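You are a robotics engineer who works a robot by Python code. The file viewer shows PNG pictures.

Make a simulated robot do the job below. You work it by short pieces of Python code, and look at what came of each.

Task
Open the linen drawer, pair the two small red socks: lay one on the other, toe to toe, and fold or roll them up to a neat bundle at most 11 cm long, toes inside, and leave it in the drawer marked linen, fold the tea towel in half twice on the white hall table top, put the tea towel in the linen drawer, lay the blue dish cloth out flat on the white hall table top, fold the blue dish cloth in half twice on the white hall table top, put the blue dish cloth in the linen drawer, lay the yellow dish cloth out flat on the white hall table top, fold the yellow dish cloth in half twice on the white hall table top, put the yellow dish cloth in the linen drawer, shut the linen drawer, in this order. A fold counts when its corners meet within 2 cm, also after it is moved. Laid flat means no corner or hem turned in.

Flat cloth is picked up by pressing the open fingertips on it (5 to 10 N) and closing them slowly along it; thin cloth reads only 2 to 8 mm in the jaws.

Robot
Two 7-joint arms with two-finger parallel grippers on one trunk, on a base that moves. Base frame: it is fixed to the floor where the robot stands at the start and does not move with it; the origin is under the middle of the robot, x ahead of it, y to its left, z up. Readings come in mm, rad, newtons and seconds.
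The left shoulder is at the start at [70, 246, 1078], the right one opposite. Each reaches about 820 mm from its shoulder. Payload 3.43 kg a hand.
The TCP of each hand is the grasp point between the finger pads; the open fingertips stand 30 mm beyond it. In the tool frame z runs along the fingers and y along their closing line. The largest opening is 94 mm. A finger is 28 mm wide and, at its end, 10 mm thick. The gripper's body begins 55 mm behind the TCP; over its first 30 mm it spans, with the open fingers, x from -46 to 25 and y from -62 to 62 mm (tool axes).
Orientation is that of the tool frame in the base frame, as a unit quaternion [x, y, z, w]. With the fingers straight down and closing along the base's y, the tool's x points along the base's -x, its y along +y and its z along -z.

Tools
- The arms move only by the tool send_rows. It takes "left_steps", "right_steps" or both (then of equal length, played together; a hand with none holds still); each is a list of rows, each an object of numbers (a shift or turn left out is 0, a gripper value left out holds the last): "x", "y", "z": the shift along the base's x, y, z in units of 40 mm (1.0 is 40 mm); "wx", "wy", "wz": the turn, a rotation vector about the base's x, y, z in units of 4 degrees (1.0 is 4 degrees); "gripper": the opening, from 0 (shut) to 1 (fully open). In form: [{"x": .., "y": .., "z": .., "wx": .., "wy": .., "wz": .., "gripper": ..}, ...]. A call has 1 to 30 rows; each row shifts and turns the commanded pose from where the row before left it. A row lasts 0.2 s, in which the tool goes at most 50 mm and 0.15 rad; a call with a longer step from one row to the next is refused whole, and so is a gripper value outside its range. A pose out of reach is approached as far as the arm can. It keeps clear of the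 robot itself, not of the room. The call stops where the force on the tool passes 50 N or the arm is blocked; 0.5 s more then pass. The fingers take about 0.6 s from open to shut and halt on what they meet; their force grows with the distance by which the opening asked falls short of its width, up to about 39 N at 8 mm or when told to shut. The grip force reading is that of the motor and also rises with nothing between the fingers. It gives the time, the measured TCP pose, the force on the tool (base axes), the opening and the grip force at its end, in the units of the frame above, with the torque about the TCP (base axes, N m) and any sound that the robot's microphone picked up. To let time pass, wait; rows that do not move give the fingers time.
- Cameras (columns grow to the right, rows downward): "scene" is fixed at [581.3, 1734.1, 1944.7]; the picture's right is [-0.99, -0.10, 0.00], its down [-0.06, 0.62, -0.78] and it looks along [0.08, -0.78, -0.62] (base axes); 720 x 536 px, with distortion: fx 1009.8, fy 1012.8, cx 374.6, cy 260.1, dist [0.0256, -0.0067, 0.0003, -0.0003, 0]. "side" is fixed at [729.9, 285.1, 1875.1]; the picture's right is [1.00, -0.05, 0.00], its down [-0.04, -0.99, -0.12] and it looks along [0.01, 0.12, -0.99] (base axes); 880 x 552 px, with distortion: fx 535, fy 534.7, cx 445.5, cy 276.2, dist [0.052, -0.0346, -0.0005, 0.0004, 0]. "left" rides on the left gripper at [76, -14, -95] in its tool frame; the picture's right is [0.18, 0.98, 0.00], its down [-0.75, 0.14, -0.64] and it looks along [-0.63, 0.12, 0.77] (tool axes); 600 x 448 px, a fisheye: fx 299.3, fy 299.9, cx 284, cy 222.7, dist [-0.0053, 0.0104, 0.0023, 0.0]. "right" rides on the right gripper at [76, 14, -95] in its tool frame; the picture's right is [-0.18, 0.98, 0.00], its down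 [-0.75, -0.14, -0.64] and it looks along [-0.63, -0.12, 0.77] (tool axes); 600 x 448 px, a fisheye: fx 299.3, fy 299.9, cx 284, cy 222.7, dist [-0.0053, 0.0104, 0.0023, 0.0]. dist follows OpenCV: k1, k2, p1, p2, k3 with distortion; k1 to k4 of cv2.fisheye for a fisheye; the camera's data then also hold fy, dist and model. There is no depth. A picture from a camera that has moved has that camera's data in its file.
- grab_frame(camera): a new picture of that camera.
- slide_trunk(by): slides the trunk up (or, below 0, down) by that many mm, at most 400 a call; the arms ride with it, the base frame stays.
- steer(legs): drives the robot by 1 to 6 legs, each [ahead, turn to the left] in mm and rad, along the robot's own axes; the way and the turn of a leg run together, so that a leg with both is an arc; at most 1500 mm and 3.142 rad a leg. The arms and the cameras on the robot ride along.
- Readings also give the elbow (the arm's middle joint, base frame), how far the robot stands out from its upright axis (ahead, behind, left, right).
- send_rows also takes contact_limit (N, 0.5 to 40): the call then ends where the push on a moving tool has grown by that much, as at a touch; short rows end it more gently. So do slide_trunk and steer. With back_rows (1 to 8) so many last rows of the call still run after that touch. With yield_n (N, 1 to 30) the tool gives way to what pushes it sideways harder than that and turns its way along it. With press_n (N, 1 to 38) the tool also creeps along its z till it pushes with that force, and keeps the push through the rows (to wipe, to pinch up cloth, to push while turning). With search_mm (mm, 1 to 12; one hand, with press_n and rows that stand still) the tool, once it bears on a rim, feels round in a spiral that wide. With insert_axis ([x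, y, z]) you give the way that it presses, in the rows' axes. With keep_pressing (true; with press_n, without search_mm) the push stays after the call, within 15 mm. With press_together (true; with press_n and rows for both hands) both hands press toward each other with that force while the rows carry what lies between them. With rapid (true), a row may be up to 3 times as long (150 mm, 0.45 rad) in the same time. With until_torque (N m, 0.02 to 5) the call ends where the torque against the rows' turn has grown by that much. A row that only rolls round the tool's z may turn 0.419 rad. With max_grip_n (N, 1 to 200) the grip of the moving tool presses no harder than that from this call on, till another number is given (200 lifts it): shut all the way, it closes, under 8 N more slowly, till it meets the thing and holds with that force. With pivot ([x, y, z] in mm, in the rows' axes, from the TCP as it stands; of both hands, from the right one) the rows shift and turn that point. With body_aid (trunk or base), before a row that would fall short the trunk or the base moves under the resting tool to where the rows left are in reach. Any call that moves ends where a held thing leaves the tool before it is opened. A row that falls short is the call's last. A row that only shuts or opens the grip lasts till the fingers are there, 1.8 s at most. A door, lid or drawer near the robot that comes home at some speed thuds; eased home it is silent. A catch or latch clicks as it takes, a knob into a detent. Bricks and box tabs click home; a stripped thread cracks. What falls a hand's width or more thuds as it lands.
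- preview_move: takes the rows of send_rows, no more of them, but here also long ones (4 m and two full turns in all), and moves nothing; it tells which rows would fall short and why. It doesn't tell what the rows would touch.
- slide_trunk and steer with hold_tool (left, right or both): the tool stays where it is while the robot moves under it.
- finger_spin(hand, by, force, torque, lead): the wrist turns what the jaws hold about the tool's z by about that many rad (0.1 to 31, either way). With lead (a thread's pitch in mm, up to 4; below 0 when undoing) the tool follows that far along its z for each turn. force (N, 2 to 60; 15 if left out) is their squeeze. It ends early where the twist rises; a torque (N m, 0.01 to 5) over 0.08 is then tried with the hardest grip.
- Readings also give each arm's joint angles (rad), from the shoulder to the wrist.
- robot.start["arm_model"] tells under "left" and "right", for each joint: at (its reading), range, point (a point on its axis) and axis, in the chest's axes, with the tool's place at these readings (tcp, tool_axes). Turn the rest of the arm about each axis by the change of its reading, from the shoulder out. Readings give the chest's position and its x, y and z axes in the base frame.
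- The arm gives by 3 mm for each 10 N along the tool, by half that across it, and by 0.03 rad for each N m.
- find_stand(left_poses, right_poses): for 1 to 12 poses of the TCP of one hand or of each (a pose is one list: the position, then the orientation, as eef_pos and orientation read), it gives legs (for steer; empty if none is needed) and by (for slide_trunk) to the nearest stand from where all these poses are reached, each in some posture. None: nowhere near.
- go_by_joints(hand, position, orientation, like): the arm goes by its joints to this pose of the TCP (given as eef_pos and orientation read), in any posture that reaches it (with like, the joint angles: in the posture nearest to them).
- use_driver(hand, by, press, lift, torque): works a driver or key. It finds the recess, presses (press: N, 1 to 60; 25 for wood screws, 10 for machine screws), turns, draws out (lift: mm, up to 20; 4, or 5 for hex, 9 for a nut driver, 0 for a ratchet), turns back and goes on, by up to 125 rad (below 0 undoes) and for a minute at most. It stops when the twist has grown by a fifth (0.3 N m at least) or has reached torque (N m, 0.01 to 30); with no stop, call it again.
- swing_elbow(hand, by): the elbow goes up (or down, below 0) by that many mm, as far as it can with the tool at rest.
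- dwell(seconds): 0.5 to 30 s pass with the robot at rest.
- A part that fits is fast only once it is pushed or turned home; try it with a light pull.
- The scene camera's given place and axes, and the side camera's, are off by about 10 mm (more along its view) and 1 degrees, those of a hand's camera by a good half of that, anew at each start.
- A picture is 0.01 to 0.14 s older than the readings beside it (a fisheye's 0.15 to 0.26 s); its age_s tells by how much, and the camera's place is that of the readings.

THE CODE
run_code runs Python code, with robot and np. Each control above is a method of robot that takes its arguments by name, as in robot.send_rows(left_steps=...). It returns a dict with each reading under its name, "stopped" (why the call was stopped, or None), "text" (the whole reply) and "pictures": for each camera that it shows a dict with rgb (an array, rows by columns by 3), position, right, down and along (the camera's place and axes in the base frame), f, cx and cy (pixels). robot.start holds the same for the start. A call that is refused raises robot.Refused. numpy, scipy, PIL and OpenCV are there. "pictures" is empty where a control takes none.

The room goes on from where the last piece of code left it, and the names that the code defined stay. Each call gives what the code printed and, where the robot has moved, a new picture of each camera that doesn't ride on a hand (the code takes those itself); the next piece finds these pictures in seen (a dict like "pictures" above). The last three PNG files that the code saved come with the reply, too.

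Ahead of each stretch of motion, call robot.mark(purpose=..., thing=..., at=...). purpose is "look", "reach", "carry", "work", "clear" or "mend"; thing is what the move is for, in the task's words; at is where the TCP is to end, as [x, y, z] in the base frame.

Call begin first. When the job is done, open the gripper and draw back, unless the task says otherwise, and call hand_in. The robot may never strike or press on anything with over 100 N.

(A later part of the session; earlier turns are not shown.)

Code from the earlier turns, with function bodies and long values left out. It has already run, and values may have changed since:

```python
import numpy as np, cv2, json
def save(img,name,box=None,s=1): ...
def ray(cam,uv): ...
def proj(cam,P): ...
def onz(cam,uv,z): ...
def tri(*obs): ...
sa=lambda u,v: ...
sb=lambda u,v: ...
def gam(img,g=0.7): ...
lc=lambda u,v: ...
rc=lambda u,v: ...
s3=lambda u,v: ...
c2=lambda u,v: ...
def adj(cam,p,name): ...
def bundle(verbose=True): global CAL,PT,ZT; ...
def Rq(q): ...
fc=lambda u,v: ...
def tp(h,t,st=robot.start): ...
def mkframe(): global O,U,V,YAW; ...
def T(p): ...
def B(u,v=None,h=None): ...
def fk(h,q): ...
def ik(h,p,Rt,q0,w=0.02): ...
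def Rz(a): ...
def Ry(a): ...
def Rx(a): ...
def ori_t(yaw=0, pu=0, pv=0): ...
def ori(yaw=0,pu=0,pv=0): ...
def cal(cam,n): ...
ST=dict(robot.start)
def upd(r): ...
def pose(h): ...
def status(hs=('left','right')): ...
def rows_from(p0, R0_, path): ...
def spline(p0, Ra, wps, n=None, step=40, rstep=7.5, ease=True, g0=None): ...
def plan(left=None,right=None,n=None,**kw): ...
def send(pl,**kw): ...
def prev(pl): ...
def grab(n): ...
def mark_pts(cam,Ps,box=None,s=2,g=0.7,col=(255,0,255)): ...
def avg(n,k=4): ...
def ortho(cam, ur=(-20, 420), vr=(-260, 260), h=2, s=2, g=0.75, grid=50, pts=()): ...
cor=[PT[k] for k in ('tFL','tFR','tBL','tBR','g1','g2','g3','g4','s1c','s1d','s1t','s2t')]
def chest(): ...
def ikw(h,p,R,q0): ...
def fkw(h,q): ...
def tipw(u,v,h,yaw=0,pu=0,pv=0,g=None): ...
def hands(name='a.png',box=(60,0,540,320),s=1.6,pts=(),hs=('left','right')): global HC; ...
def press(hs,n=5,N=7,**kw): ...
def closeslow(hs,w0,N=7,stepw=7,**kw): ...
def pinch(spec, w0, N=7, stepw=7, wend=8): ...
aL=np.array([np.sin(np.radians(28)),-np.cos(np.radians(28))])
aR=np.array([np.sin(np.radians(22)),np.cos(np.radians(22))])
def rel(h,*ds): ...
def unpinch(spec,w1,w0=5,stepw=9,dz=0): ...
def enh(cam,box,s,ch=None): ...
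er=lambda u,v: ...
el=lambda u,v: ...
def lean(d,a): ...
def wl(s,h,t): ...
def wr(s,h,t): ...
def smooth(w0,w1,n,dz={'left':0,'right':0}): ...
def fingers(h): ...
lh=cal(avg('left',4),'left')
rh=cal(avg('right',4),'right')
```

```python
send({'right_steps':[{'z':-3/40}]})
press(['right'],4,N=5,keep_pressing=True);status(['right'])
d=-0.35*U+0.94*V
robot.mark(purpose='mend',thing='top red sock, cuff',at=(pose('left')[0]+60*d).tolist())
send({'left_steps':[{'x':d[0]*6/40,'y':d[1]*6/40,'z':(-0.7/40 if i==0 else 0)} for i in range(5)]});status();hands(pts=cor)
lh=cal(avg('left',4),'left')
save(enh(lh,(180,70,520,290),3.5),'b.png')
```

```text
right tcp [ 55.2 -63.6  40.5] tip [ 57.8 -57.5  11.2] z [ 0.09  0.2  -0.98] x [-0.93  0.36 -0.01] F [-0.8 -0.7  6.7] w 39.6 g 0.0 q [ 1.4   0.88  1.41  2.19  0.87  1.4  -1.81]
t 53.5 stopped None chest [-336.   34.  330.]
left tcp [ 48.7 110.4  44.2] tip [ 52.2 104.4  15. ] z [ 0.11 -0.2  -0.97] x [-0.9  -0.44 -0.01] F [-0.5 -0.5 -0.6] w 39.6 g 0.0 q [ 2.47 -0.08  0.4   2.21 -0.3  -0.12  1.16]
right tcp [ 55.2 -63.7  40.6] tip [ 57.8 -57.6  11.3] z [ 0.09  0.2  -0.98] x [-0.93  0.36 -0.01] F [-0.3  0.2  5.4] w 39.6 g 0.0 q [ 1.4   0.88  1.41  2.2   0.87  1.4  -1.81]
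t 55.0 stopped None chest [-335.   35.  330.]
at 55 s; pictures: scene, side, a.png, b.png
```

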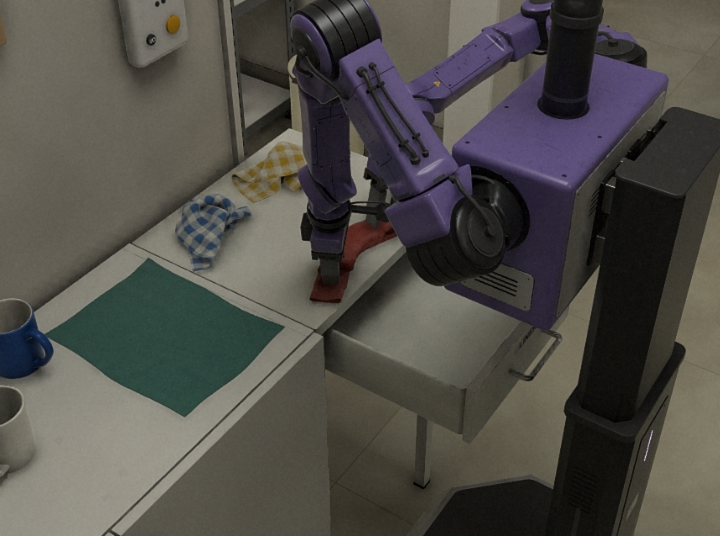

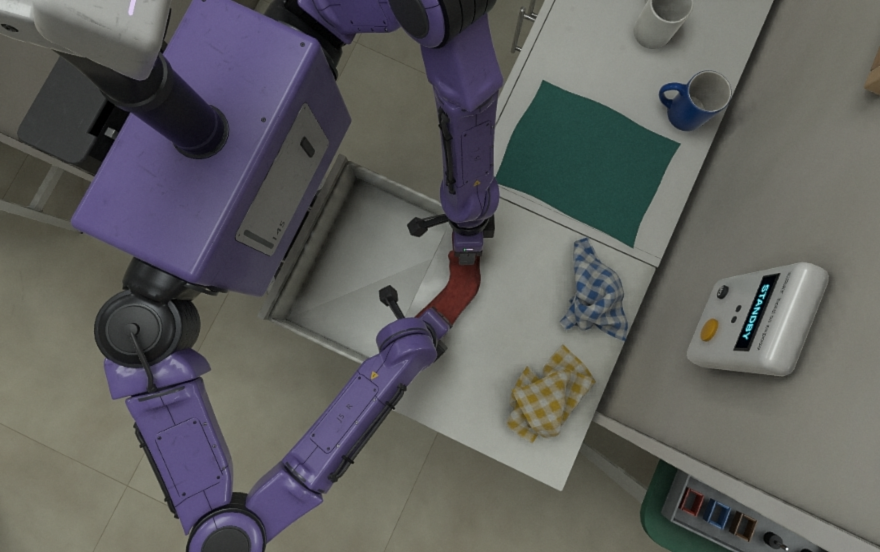

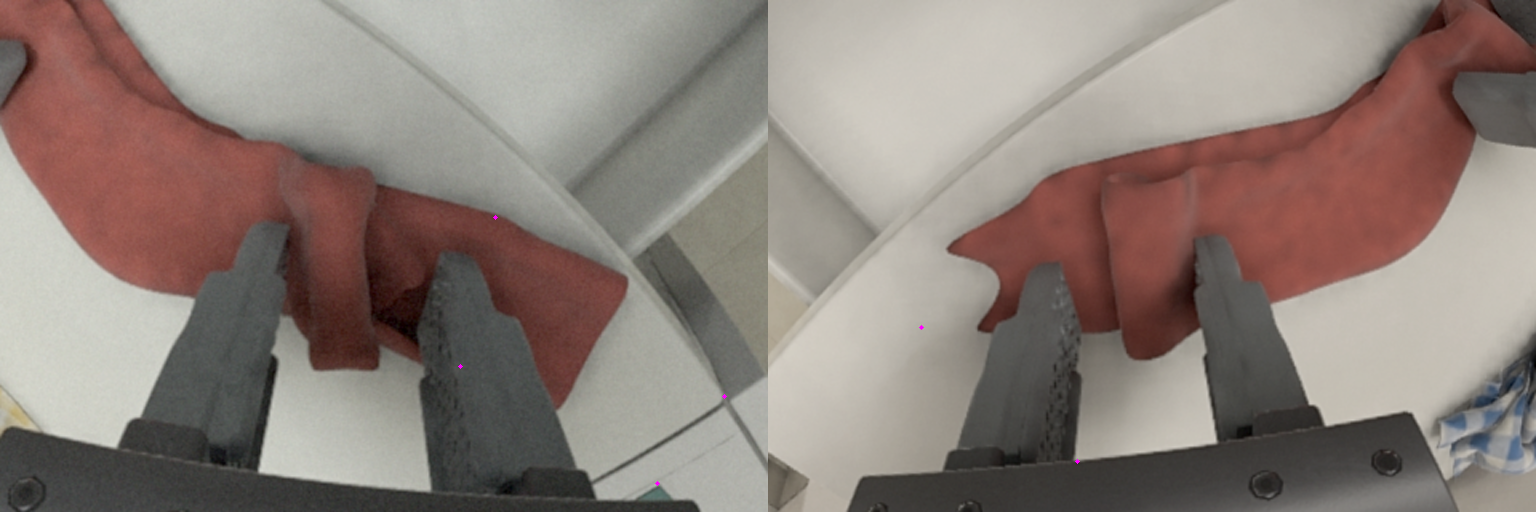

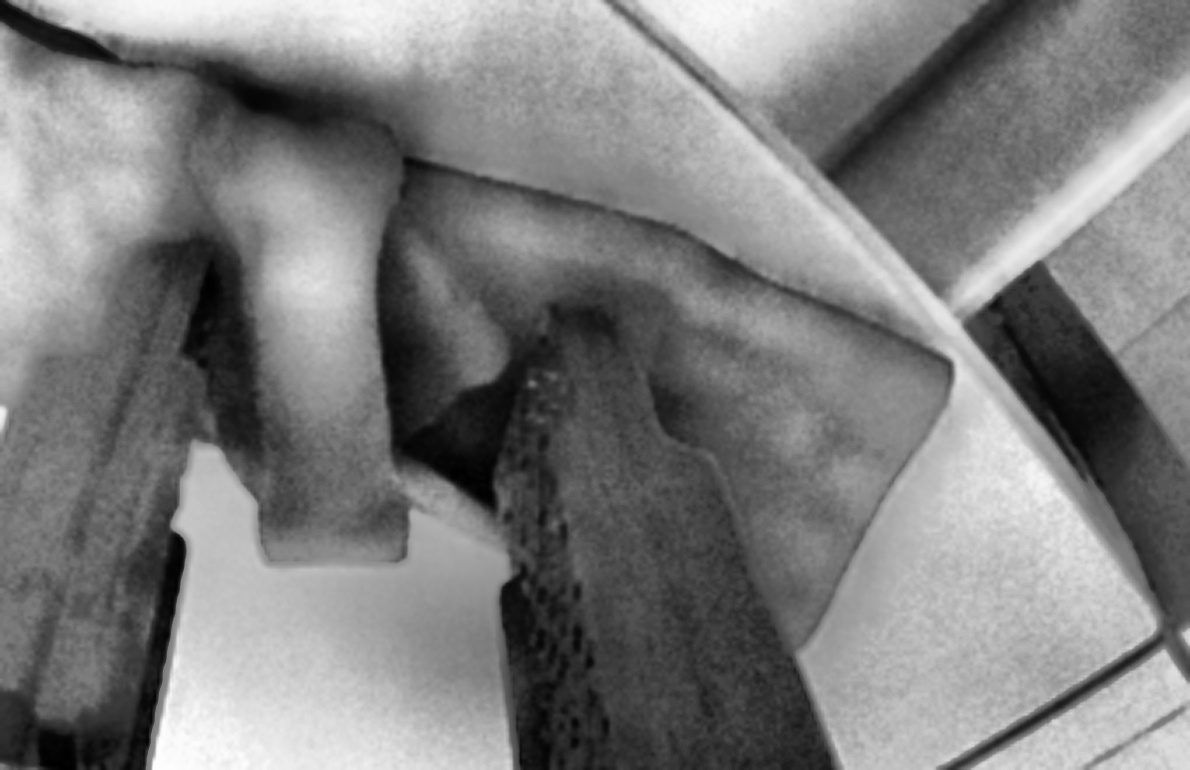

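```python
robot.mark(purpose='mend',thing='top red sock',at=B(45,-100,272).tolist())
pl=plan(left=[tipw(56,100,14,25,**lean(aL,4))],right=rel('right',(0,-5,14),(0,-40,50)),n=5)
for r_,w in zip(pl['left_steps'],[36,26,14,0,0]): r_['gripper']=w/94
send(pl);status()
pl=plan(left=[tipw(56,75,48,20,pu=6),tipw(56,10,112,5,pu=16),tipw(56,-100,245,0,pu=20)],right=[tipw(50,-200,70,-18,pv=15,g=44),tipw(45,-270,70,-18,pv=15)],step=24)
prev(pl)
```

```text
left tcp [ 54.9 101.3  43.9] tip [55.9 99.3 13.9] z [ 0.03 -0.06 -1.  ] x [-0.91 -0.42 -0.  ] F [-0.4 -0.2 -1. ] w 4.3 g 39.0 q [ 2.46 -0.18  0.44  2.08 -0.2  -0.38  1.26]
right tcp [  55.2 -103.4   89.2] tip [ 57.9 -97.2  59.9] z [ 0.09  0.21 -0.97] x [-0.93  0.36 -0.01] F [-0.1  0.6 -0.4] w 39.6 g 0.1 q [ 1.51  1.05  1.45  2.28  1.    1.46 -1.95]
t 56.5 stopped None chest [-335.   34.  330.]
15 rows: every row is in reach
at 56 s; pictures: scene, side
```

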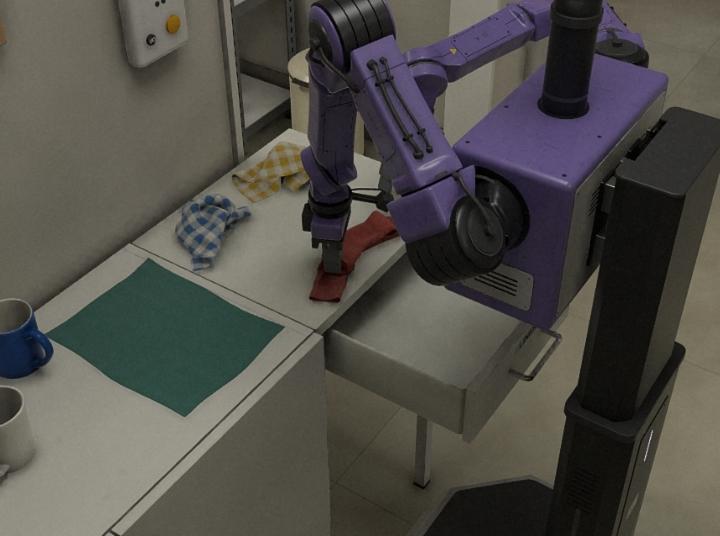

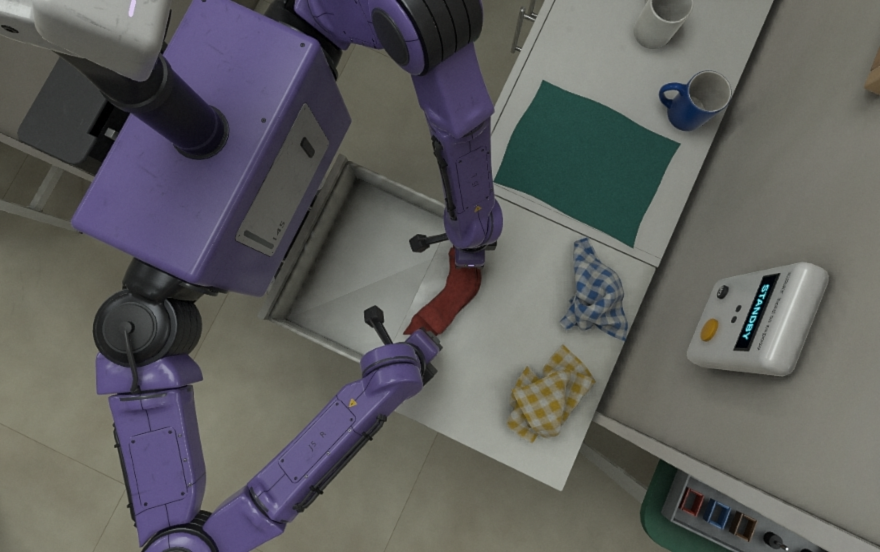

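```python
send(pl);status();hands(box=(0,0,600,330),s=1.3)
save(mark_pts(cal(grab('scene'),'scene'),[],(240,60,480,330),4),'b.png')
```

```text
left tcp [  45.9 -100.3  273.4] tip [  56.1 -100.1  245.2] z [ 0.34  0.01 -0.94] x [-0.94 -0.   -0.34] F [ 0.1 -0.4 -1. ] w 4.3 g 38.7 q [ 2.62 -0.19  1.14  1.64 -0.46 -1.28  1.83]
right tcp [  45.3 -278.2   98.3] tip [  45.4 -270.5   69.3] z [ 0.    0.25 -0.97] x [-0.95  0.3   0.08] F [ 0.3  0.5 -0.5] w 43.6 g 0.0 q [ 1.56  1.58  1.44  2.22  1.24  1.55 -2.68]
t 60.0 stopped None chest [-335.   34.  330.]
at 62 s; pictures: scene, side, a.png, b.png
```

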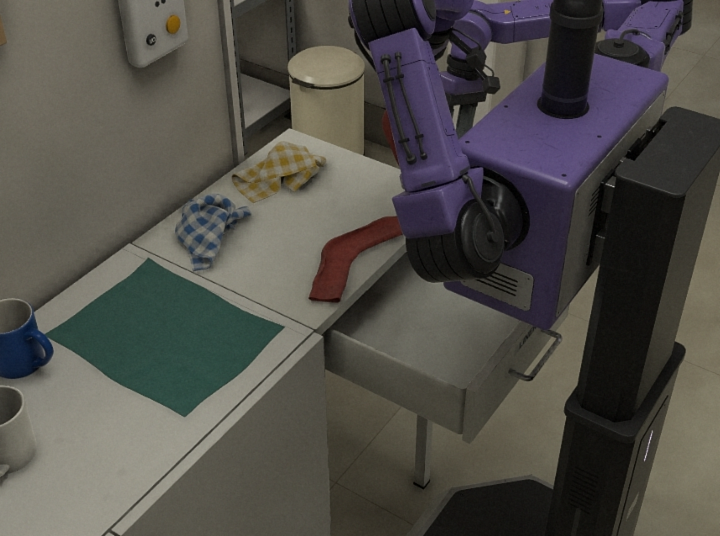

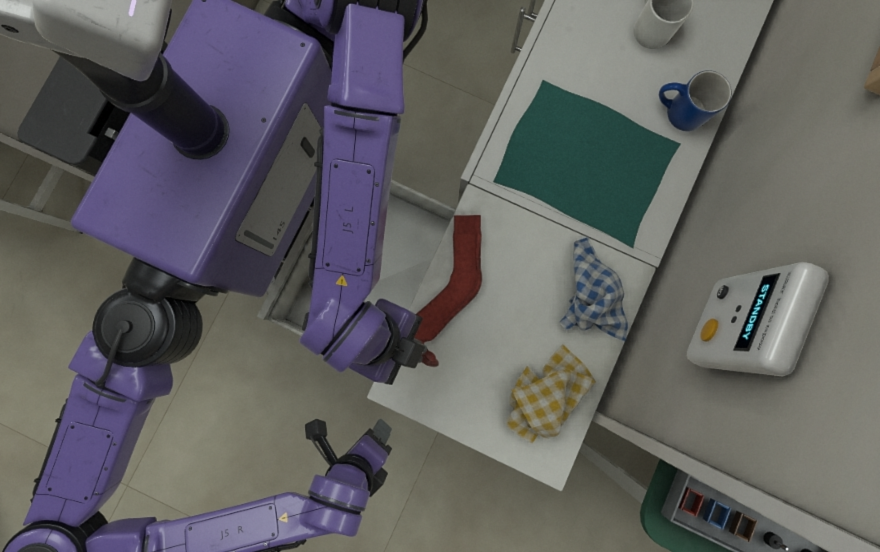

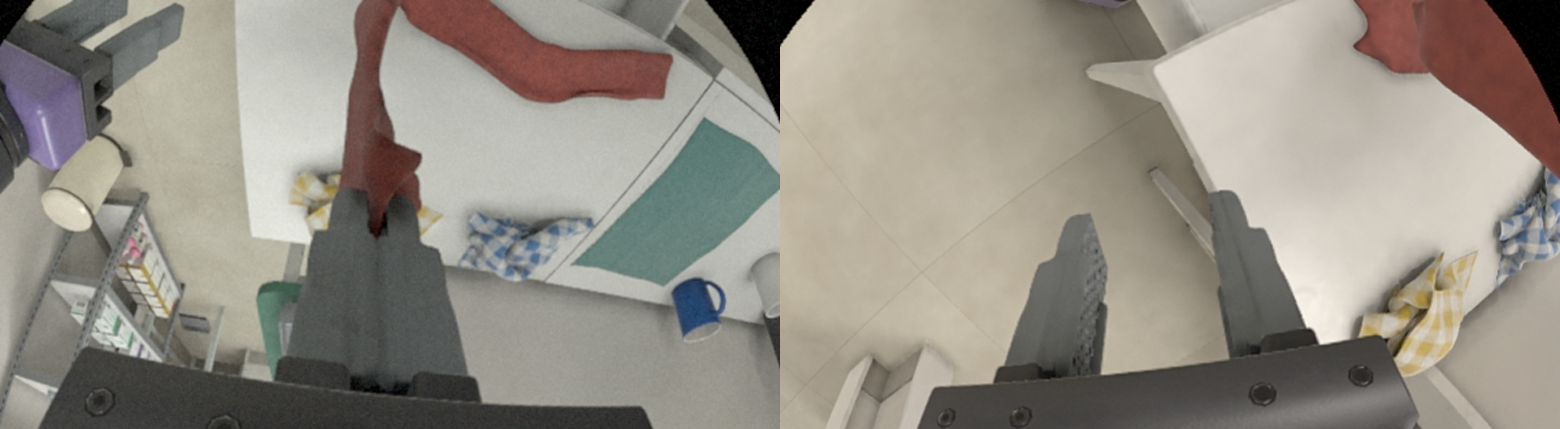

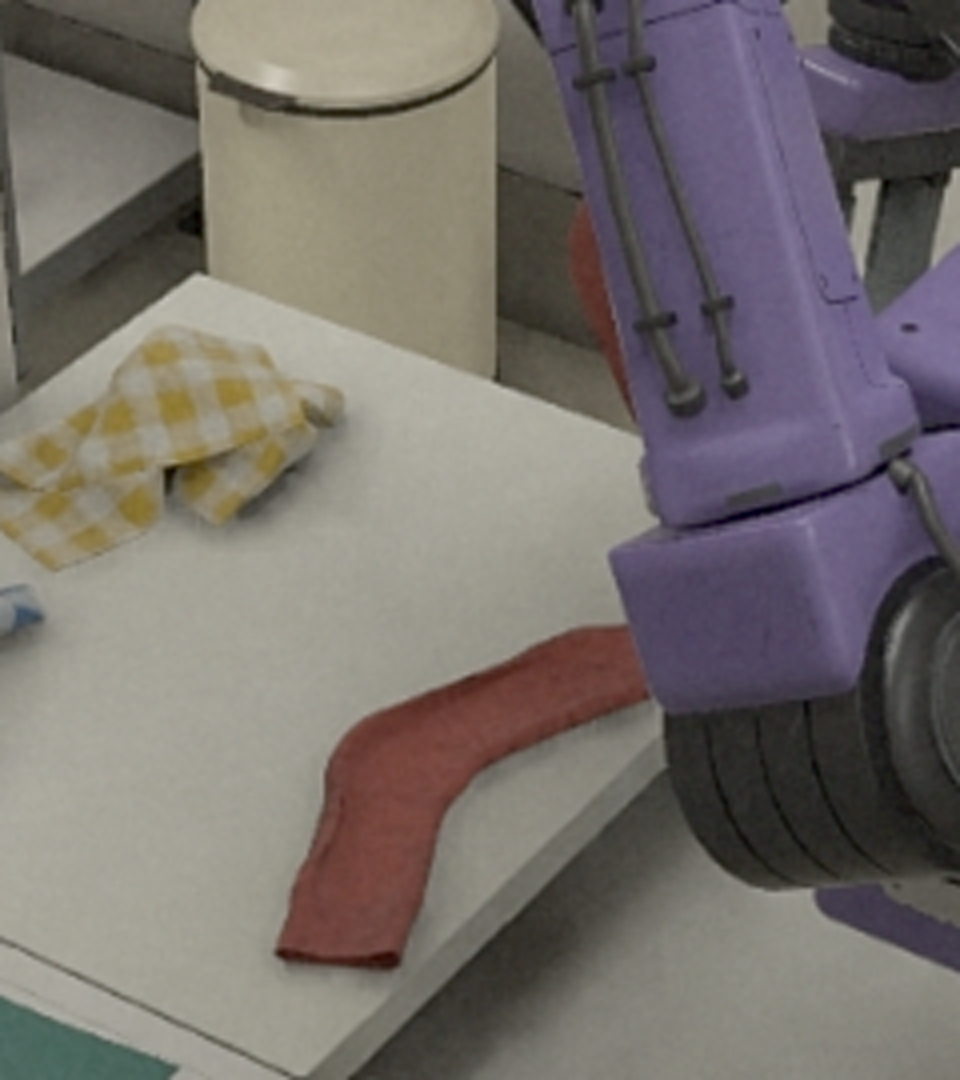

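```python
def planeview(cam,P0,ex,ey,xr,yr,s=2,g=.75,grid=50):
    xs=xr[0]+(np.arange(int((xr[1]-xr[0])*s))+.5)/s;ys=yr[1]-(np.arange(int((yr[1]-yr[0])*s))+.5)/s
    yy,xx=np.meshgrid(ys,xs,indexing='ij')
    P=P0+xx[...,None]*ex+yy[...,None]*ey
    m=proj(cam,P.reshape(-1,3)).reshape(*xx.shape,2).astype(np.float32)
    im=cv2.remap(gam(cam['rgb'],g),m[...,0],m[...,1],cv2.INTER_CUBIC);ov=im.copy()
    for x in range(int(np.ceil(xr[0]/grid))*grid,int(xr[1])+1,grid):
        c=int((x-xr[0])*s);cv2.line(ov,(c,0),(c,im.shape[0]),(0,0,0),1)
        for I in (im,ov): cv2.putText(I,str(x),(c+2,12),0,.45,(0,0,200),1)
    for y in range(int(np.ceil(yr[0]/grid))*grid,int(yr[1])+1,grid):
        c=int((yr[1]-y)*s);cv2.line(ov,(0,c),(im.shape[1],c),(0,0,0),1)
        for I in (im,ov): cv2.putText(I,str(y),(2,c-2),0,.45,(0,0,200),1)
    return cv2.addWeighted(im,.75,ov,.25,0)
Zh=np.array([0,0,1.])
rh=cal(avg('right',3),'right');lh=cal(avg('left',3),'left');sc=cal(avg('scene',3),'scene');sd=cal(avg('side',3),'side')
save(np.hstack([planeview(c,B(0,-100,0),U,Zh,(-40,160),(-30,270),2.5) for c in (rh,sc)]),'a.png')
save(ortho(sd,(-30,200),(-200,230),h=6,s=3),'b.png')
save(np.hstack([mark_pts(lh,[B(56,-100,h) for h in (0,50,100,150,200)]+[B(30,-100,20),B(10,-100,20)],(200,0,420,200),3.5),mark_pts(rh,[],(400,0,600,200),3.5)]),'c.png')
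```

```text
at 62 s; pictures: a.png, b.png, c.png
```

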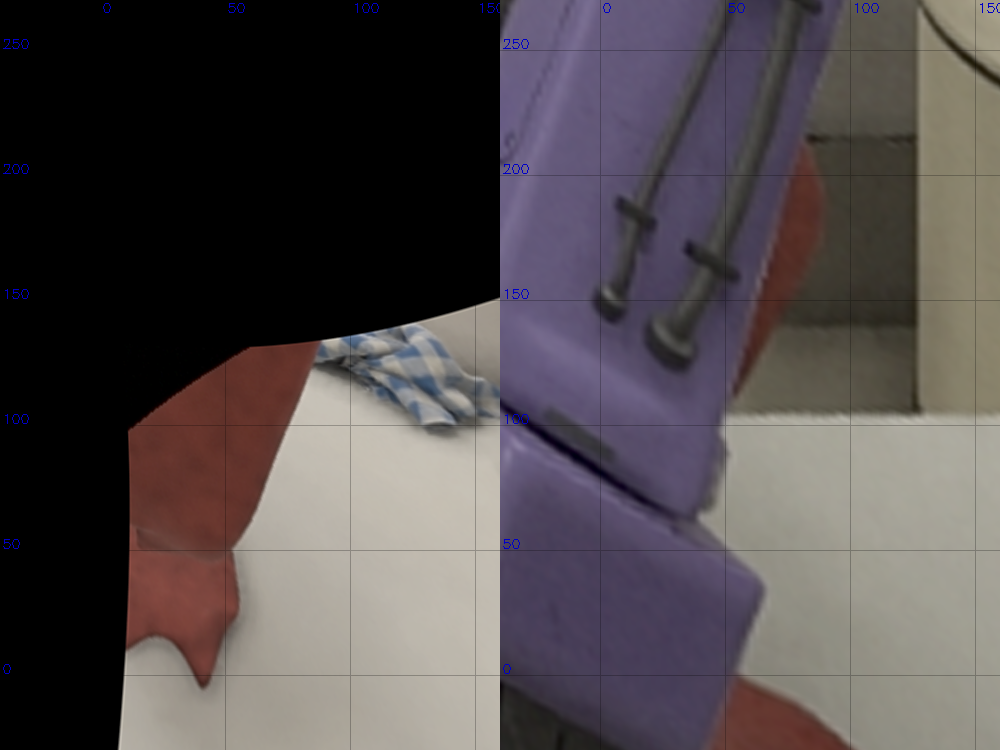

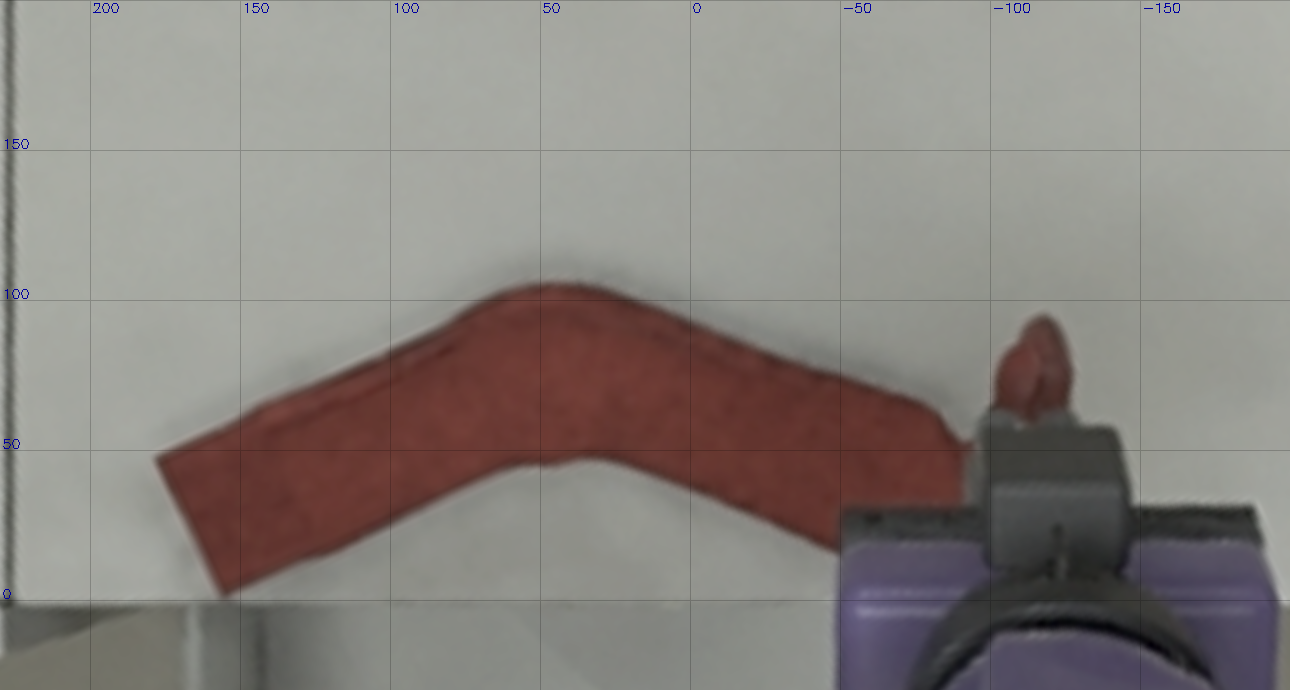

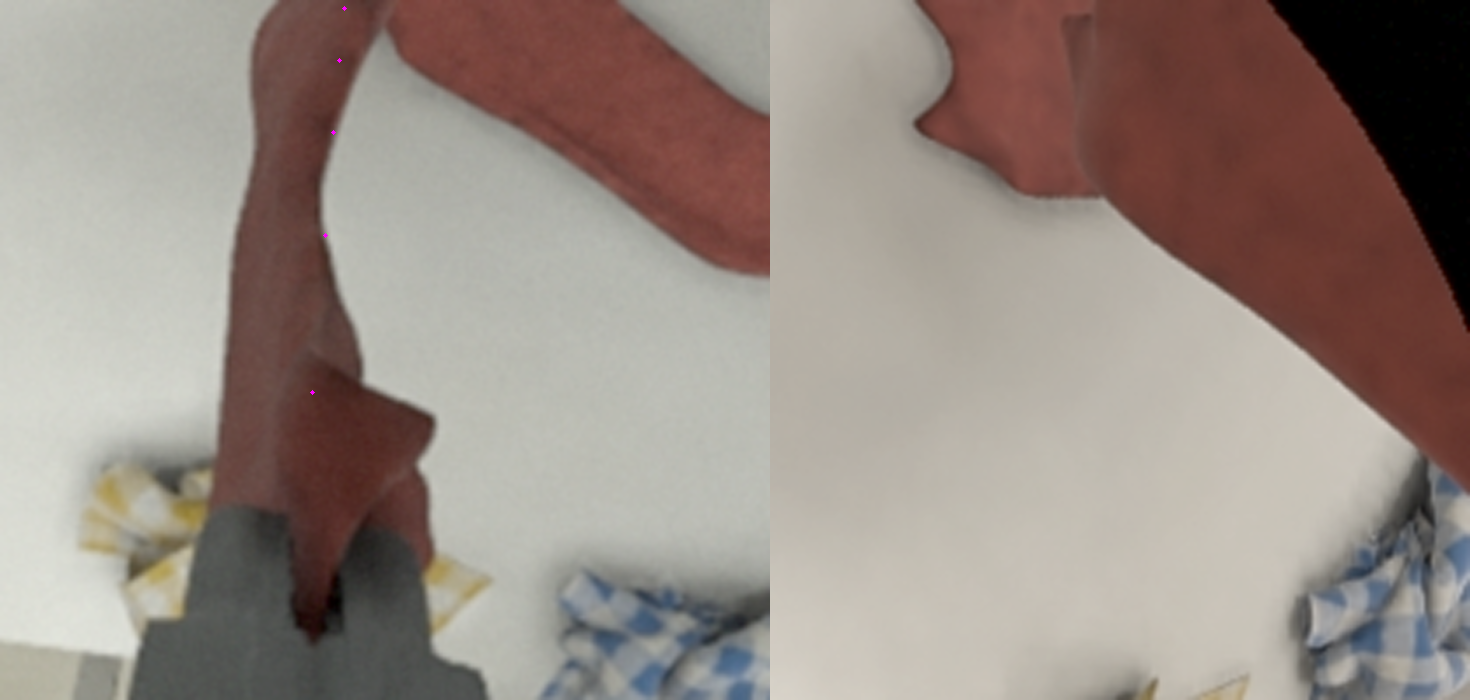

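```python
robot.mark(purpose='carry',thing='top red sock',at=B(54,104,44).tolist())
pl=plan(left=[tipw(57,-175,222,0,pu=20),tipw(57,-150,198,0,pu=20),tipw(57,-95,184,0,pu=20),tipw(57,-42,170,0,pu=20)],step=16)
prev(pl);send(pl);status(['left'])
rh=cal(avg('right',3),'right');lh=cal(avg('left',3),'left')
save(np.hstack([mark_pts(lh,[],(120,0,420,200),3),mark_pts(rh,[],(400,0,600,200),3)]),'c.png')
```

```text
16 rows: every row is in reach
left tcp [ 46.9 -41.2 198. ] tip [ 57.1 -41.3 169.7] z [ 0.34 -0.   -0.94] x [-0.94 -0.   -0.34] F [-0.  -1.  -0.4] w 4.3 g 39.1 q [ 2.13  0.09  1.31  1.92 -1.   -1.51  2.22]
t 66.3 stopped None chest [-335.   34.  330.]
at 66 s; pictures: scene, side, c.png
```

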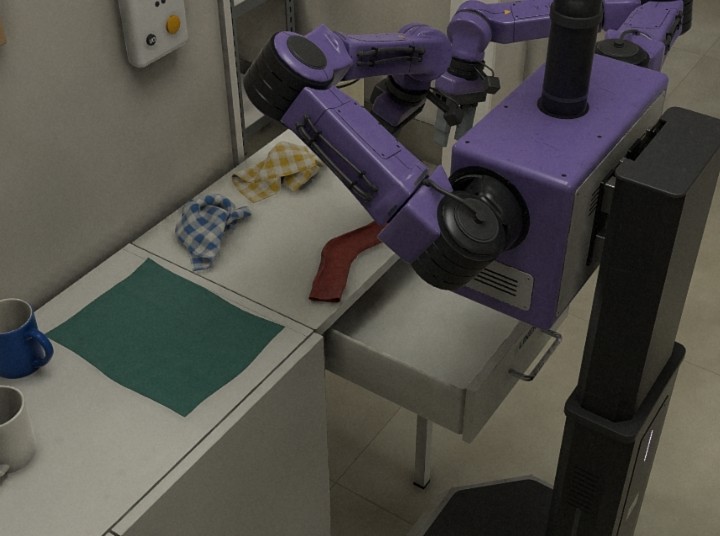

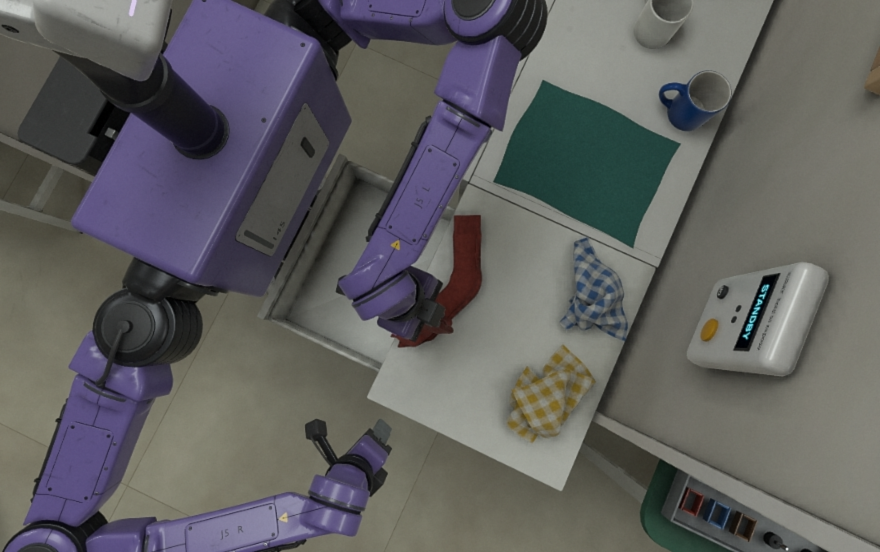

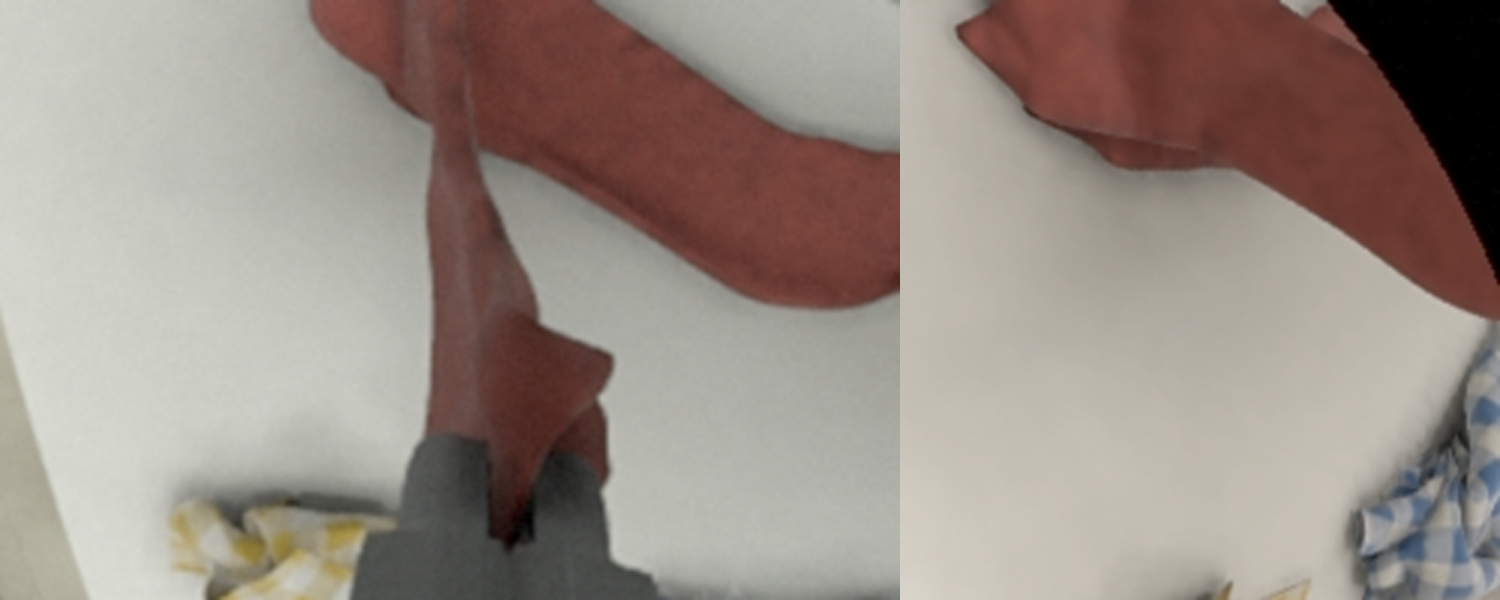

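```python
sd=cal(avg('side',3),'side')
save(np.hstack([ortho(c,(-30,130),(-160,0),h=5,s=4,grid=20) for c in (sd,rh)]),'a.png')
```

```text
at 66 s; pictures: a.png
```

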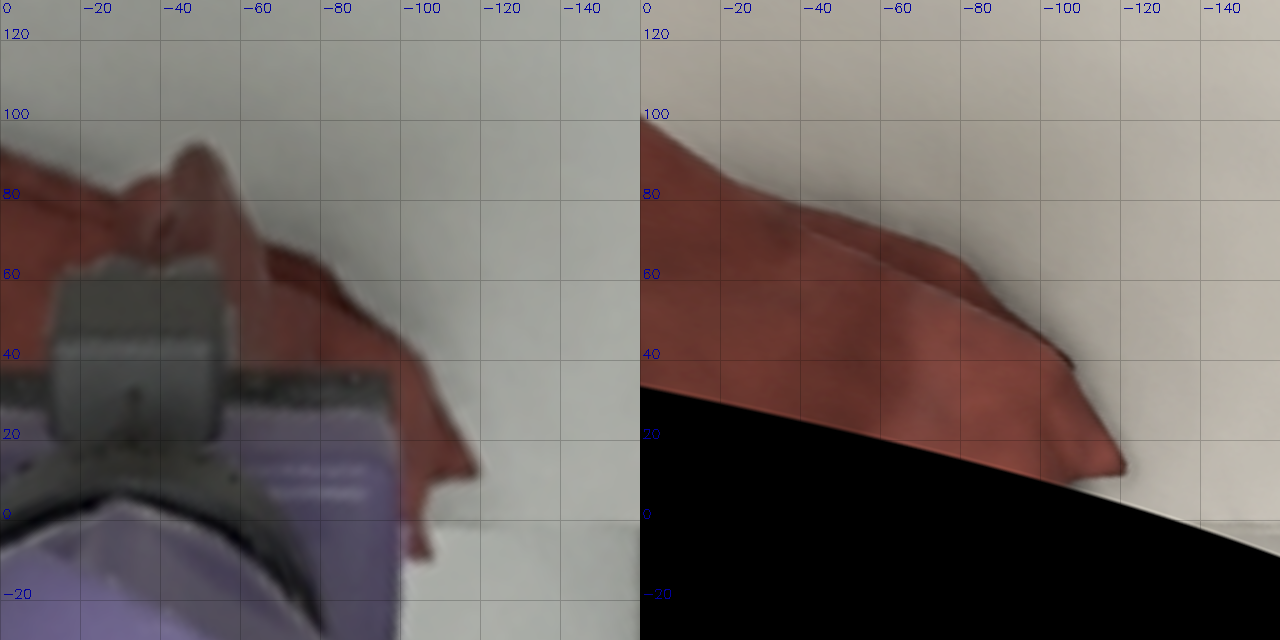

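```python
pl=plan(left=[tipw(72,-48,187,0,pu=18),tipw(86,-48,187,0,pu=16),tipw(82,-28,168,0,pu=16)],step=10)
send(pl);status(['left'])
sd=cal(avg('side',3),'side');rh=cal(avg('right',3),'right')
save(np.hstack([ortho(c,(-30,130),(-160,0),h=5,s=4,grid=20) for c in (sd,rh)]),'a.png')
```

```text
left tcp [ 72.9 -28.6 197. ] tip [ 81.4 -28.5 168.2] z [ 0.28  0.   -0.96] x [-0.96  0.   -0.28] F [ 0.  -0.2 -0.4] w 4.3 g 38.9 q [ 2.09  0.14  1.3   1.86 -0.96 -1.52  2.1 ]
t 68.4 stopped None chest [-335.   34.  330.]
at 68 s; pictures: scene, side, a.png
```

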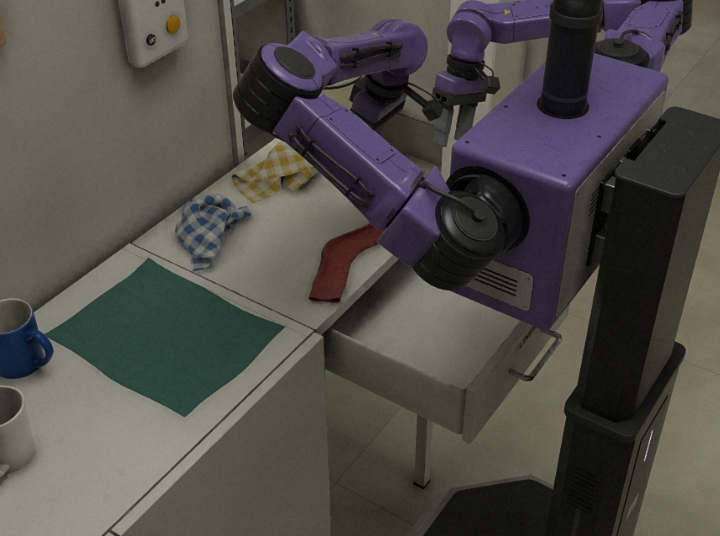

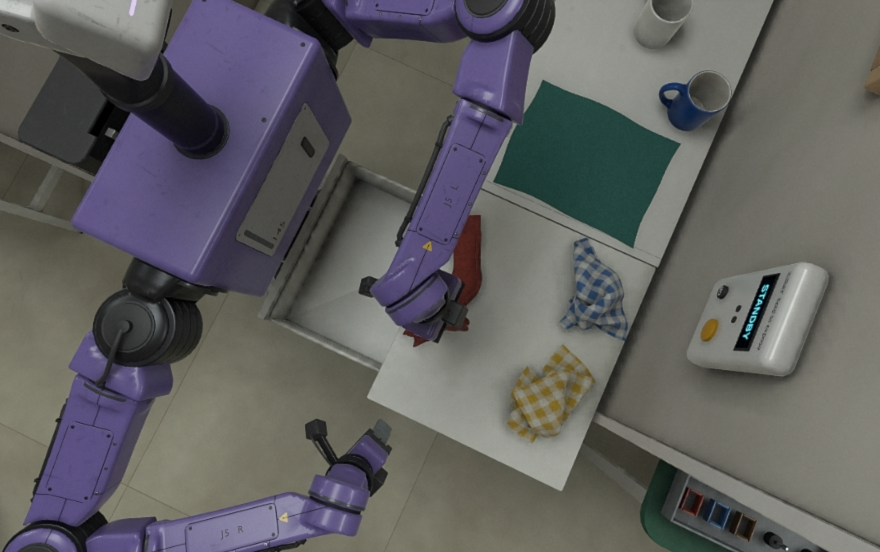

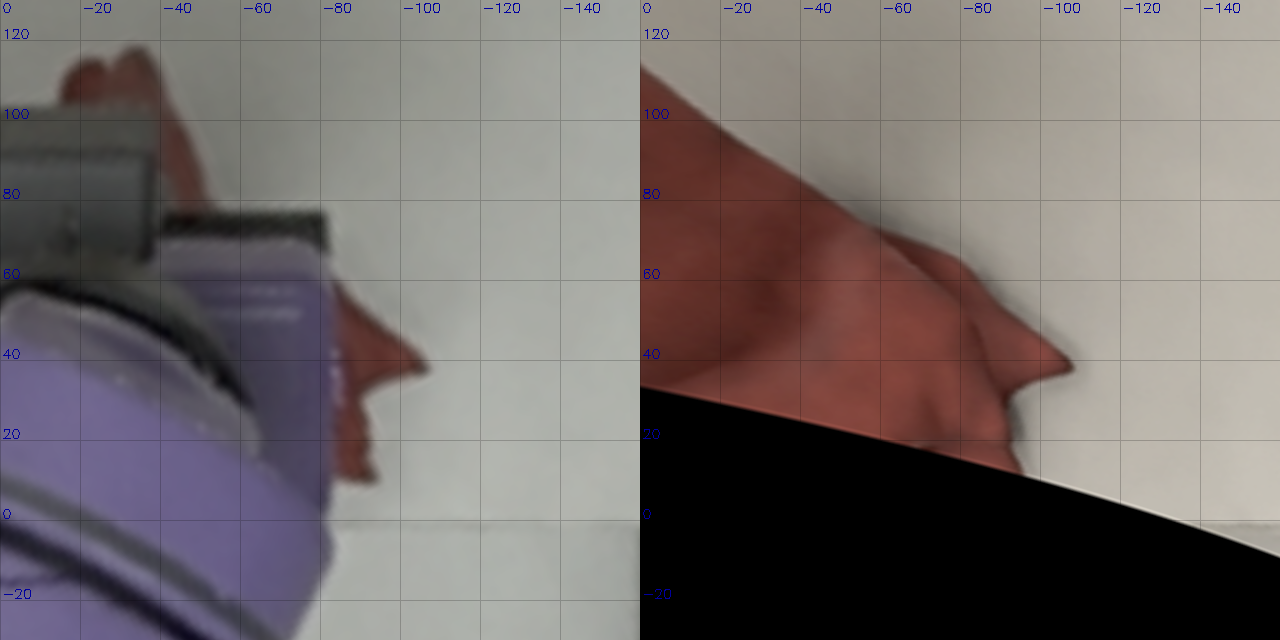

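```python
pl=plan(left=[tipw(62,-2,128,0,pu=18),tipw(54,48,74,8,pu=14),tipw(50,92,34,20,pu=5),tipw(50,108,17,24)],step=18,rstep=5)
prev(pl);send(pl);status(['left'])
sd=cal(avg('side',3),'side');lh=cal(avg('left',3),'left')
save(ortho(sd,(-30,150),(-160,200),h=8,s=3.5,grid=50),'a.png')
save(mark_pts(lh,[],(0,0,600,300),2),'b.png')
```

```text
13 rows: every row is in reach
left tcp [ 50.8 108.   47.1] tip [ 50.6 107.9  17.1] z [-0.01 -0.01 -1.  ] x [-0.91 -0.4   0.01] F [-0.  -0.6 -0.6] w 4.3 g 39.1 q [ 1.86  0.52  1.01  2.07 -1.17 -1.28  2.24]
t 71.4 stopped None chest [-335.   35.  330.]
at 72 s; pictures: scene, side, a.png, b.png
```

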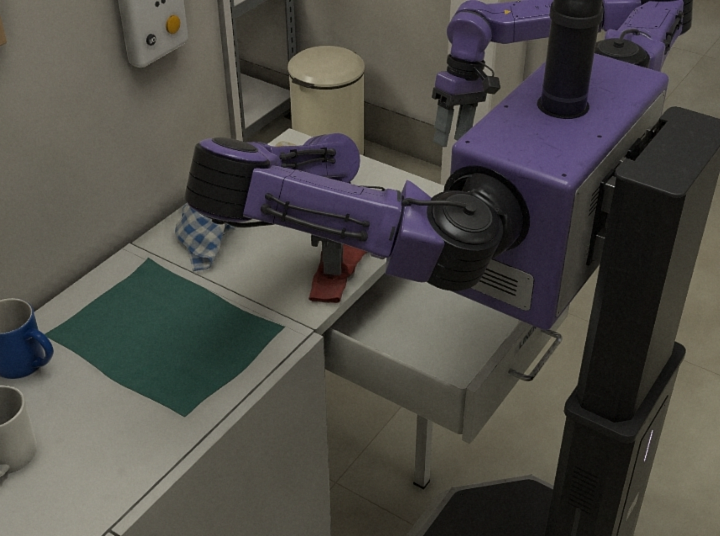

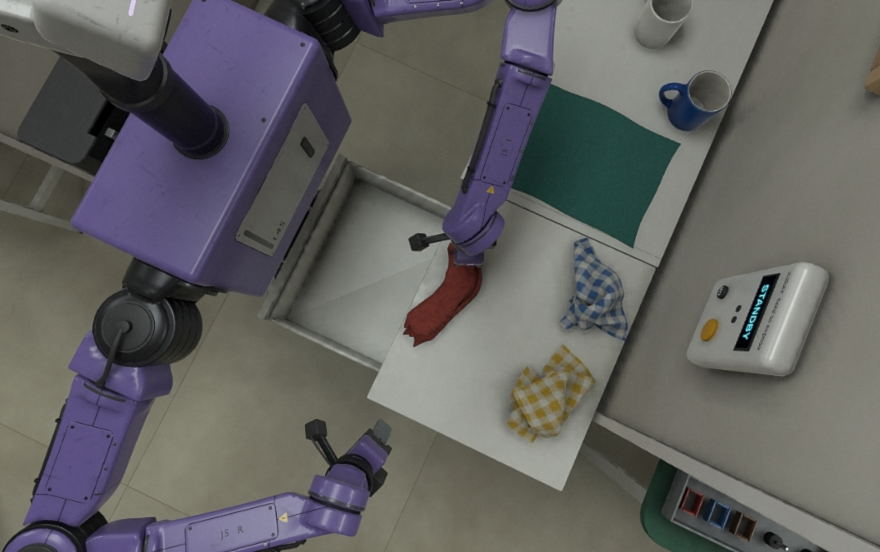

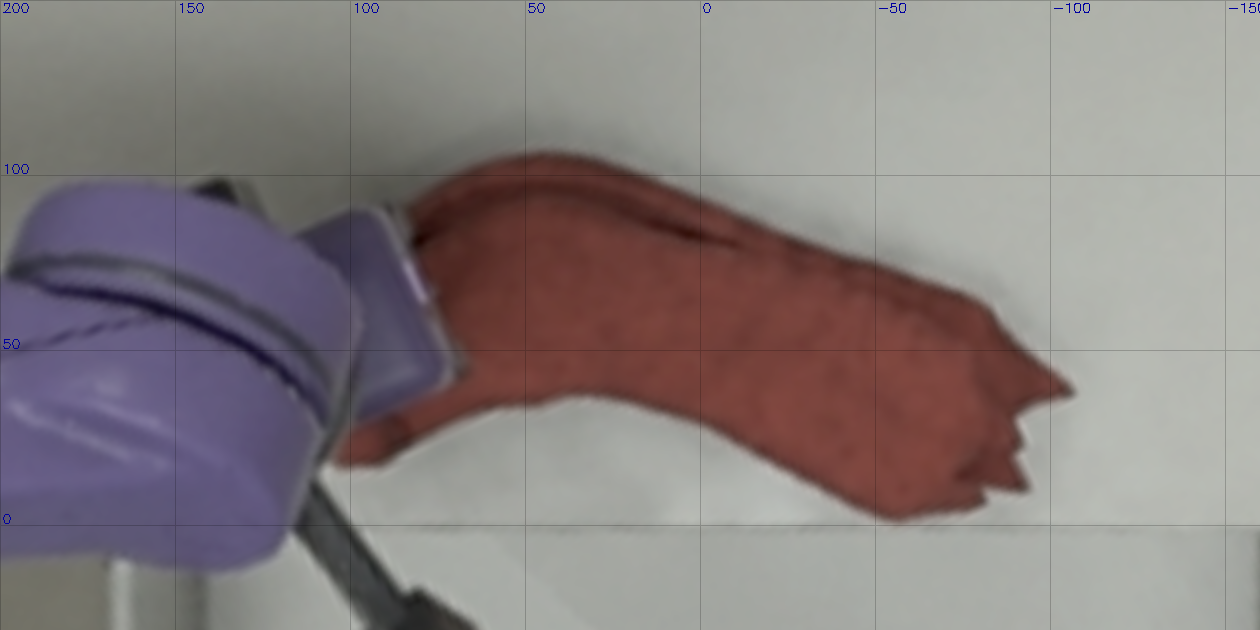

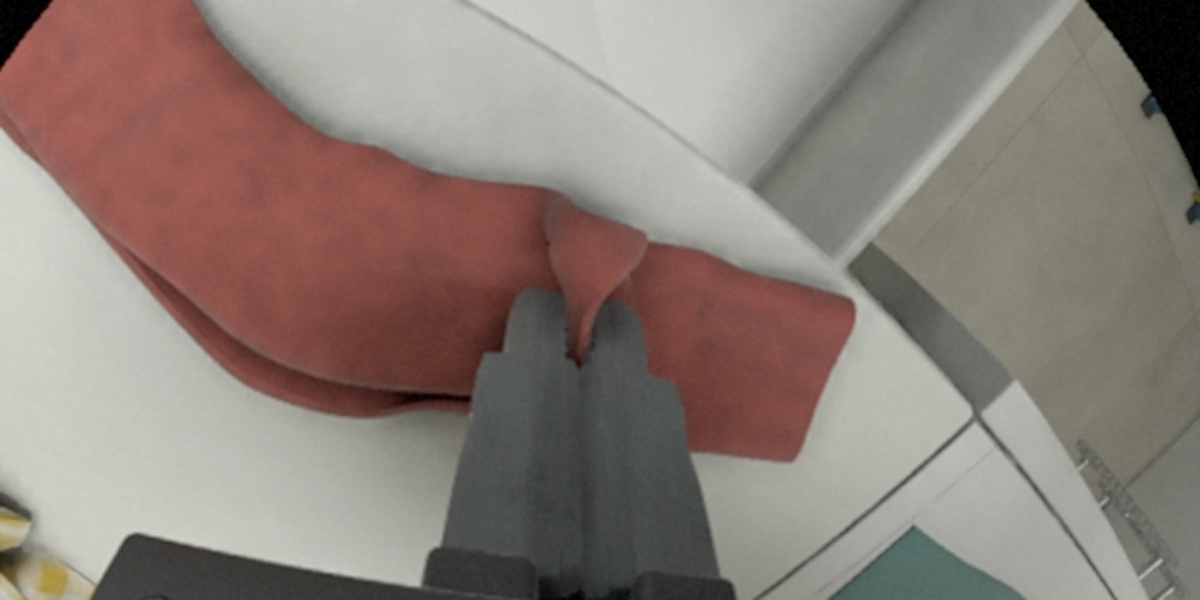

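```python
X0=np.array([22,-98.]);ax=np.array([0.37,0.93])
def fx(x): return X0+ax*x
robot.mark(purpose='clear',thing='top red sock',at=B(45,235,100).tolist())
pl=plan(left=[tipw(56,111,13,24)],n=2)
send(pl)
unpinch({'left':-aL},28)
robot.mark(purpose='reach',thing='toes of the red socks',at=B(*fx(37),45).tolist())
pl=plan(left=[tipw(52,124,52,24),tipw(42,225,70,22,g=50)],right=[tipw(38,-110,55,-21,**lean(ax,7),g=37),tipw(*fx(37),17,-21,**lean(ax,5))],step=32)
prev(pl);send(pl);status();hands(pts=[B(*fx(x),8) for x in (0,50,100,150)],box=(0,0,600,330),s=1.3)
save(mark_pts(cal(grab('scene'),'scene'),[],(240,160,440,320),5),'b.png')
```

```text
8 rows: every row is in reach
left tcp [ 42.  224.8  99.7] tip [ 42.1 224.8  69.7] z [ 0.  0. -1.] x [-0.93 -0.38 -0.  ] F [ 0.6 -0.6 -0.3] w 50.0 g 0.0 q [ 2.08  0.98  0.92  2.29 -1.09 -1.45  2.01]
right tcp [ 35.2 -65.8  46.4] tip [ 36.1 -63.2  16.5] z [ 0.03  0.09 -1.  ] x [-0.93  0.36  0.  ] F [-0.1  0.2  0.2] w 36.7 g 0.0 q [ 1.45  0.82  1.38  2.21  0.86  1.56 -1.81]
t 76.0 stopped None chest [-335.   34.  330.]
at 76 s; pictures: scene, side, a.png, b.png
```

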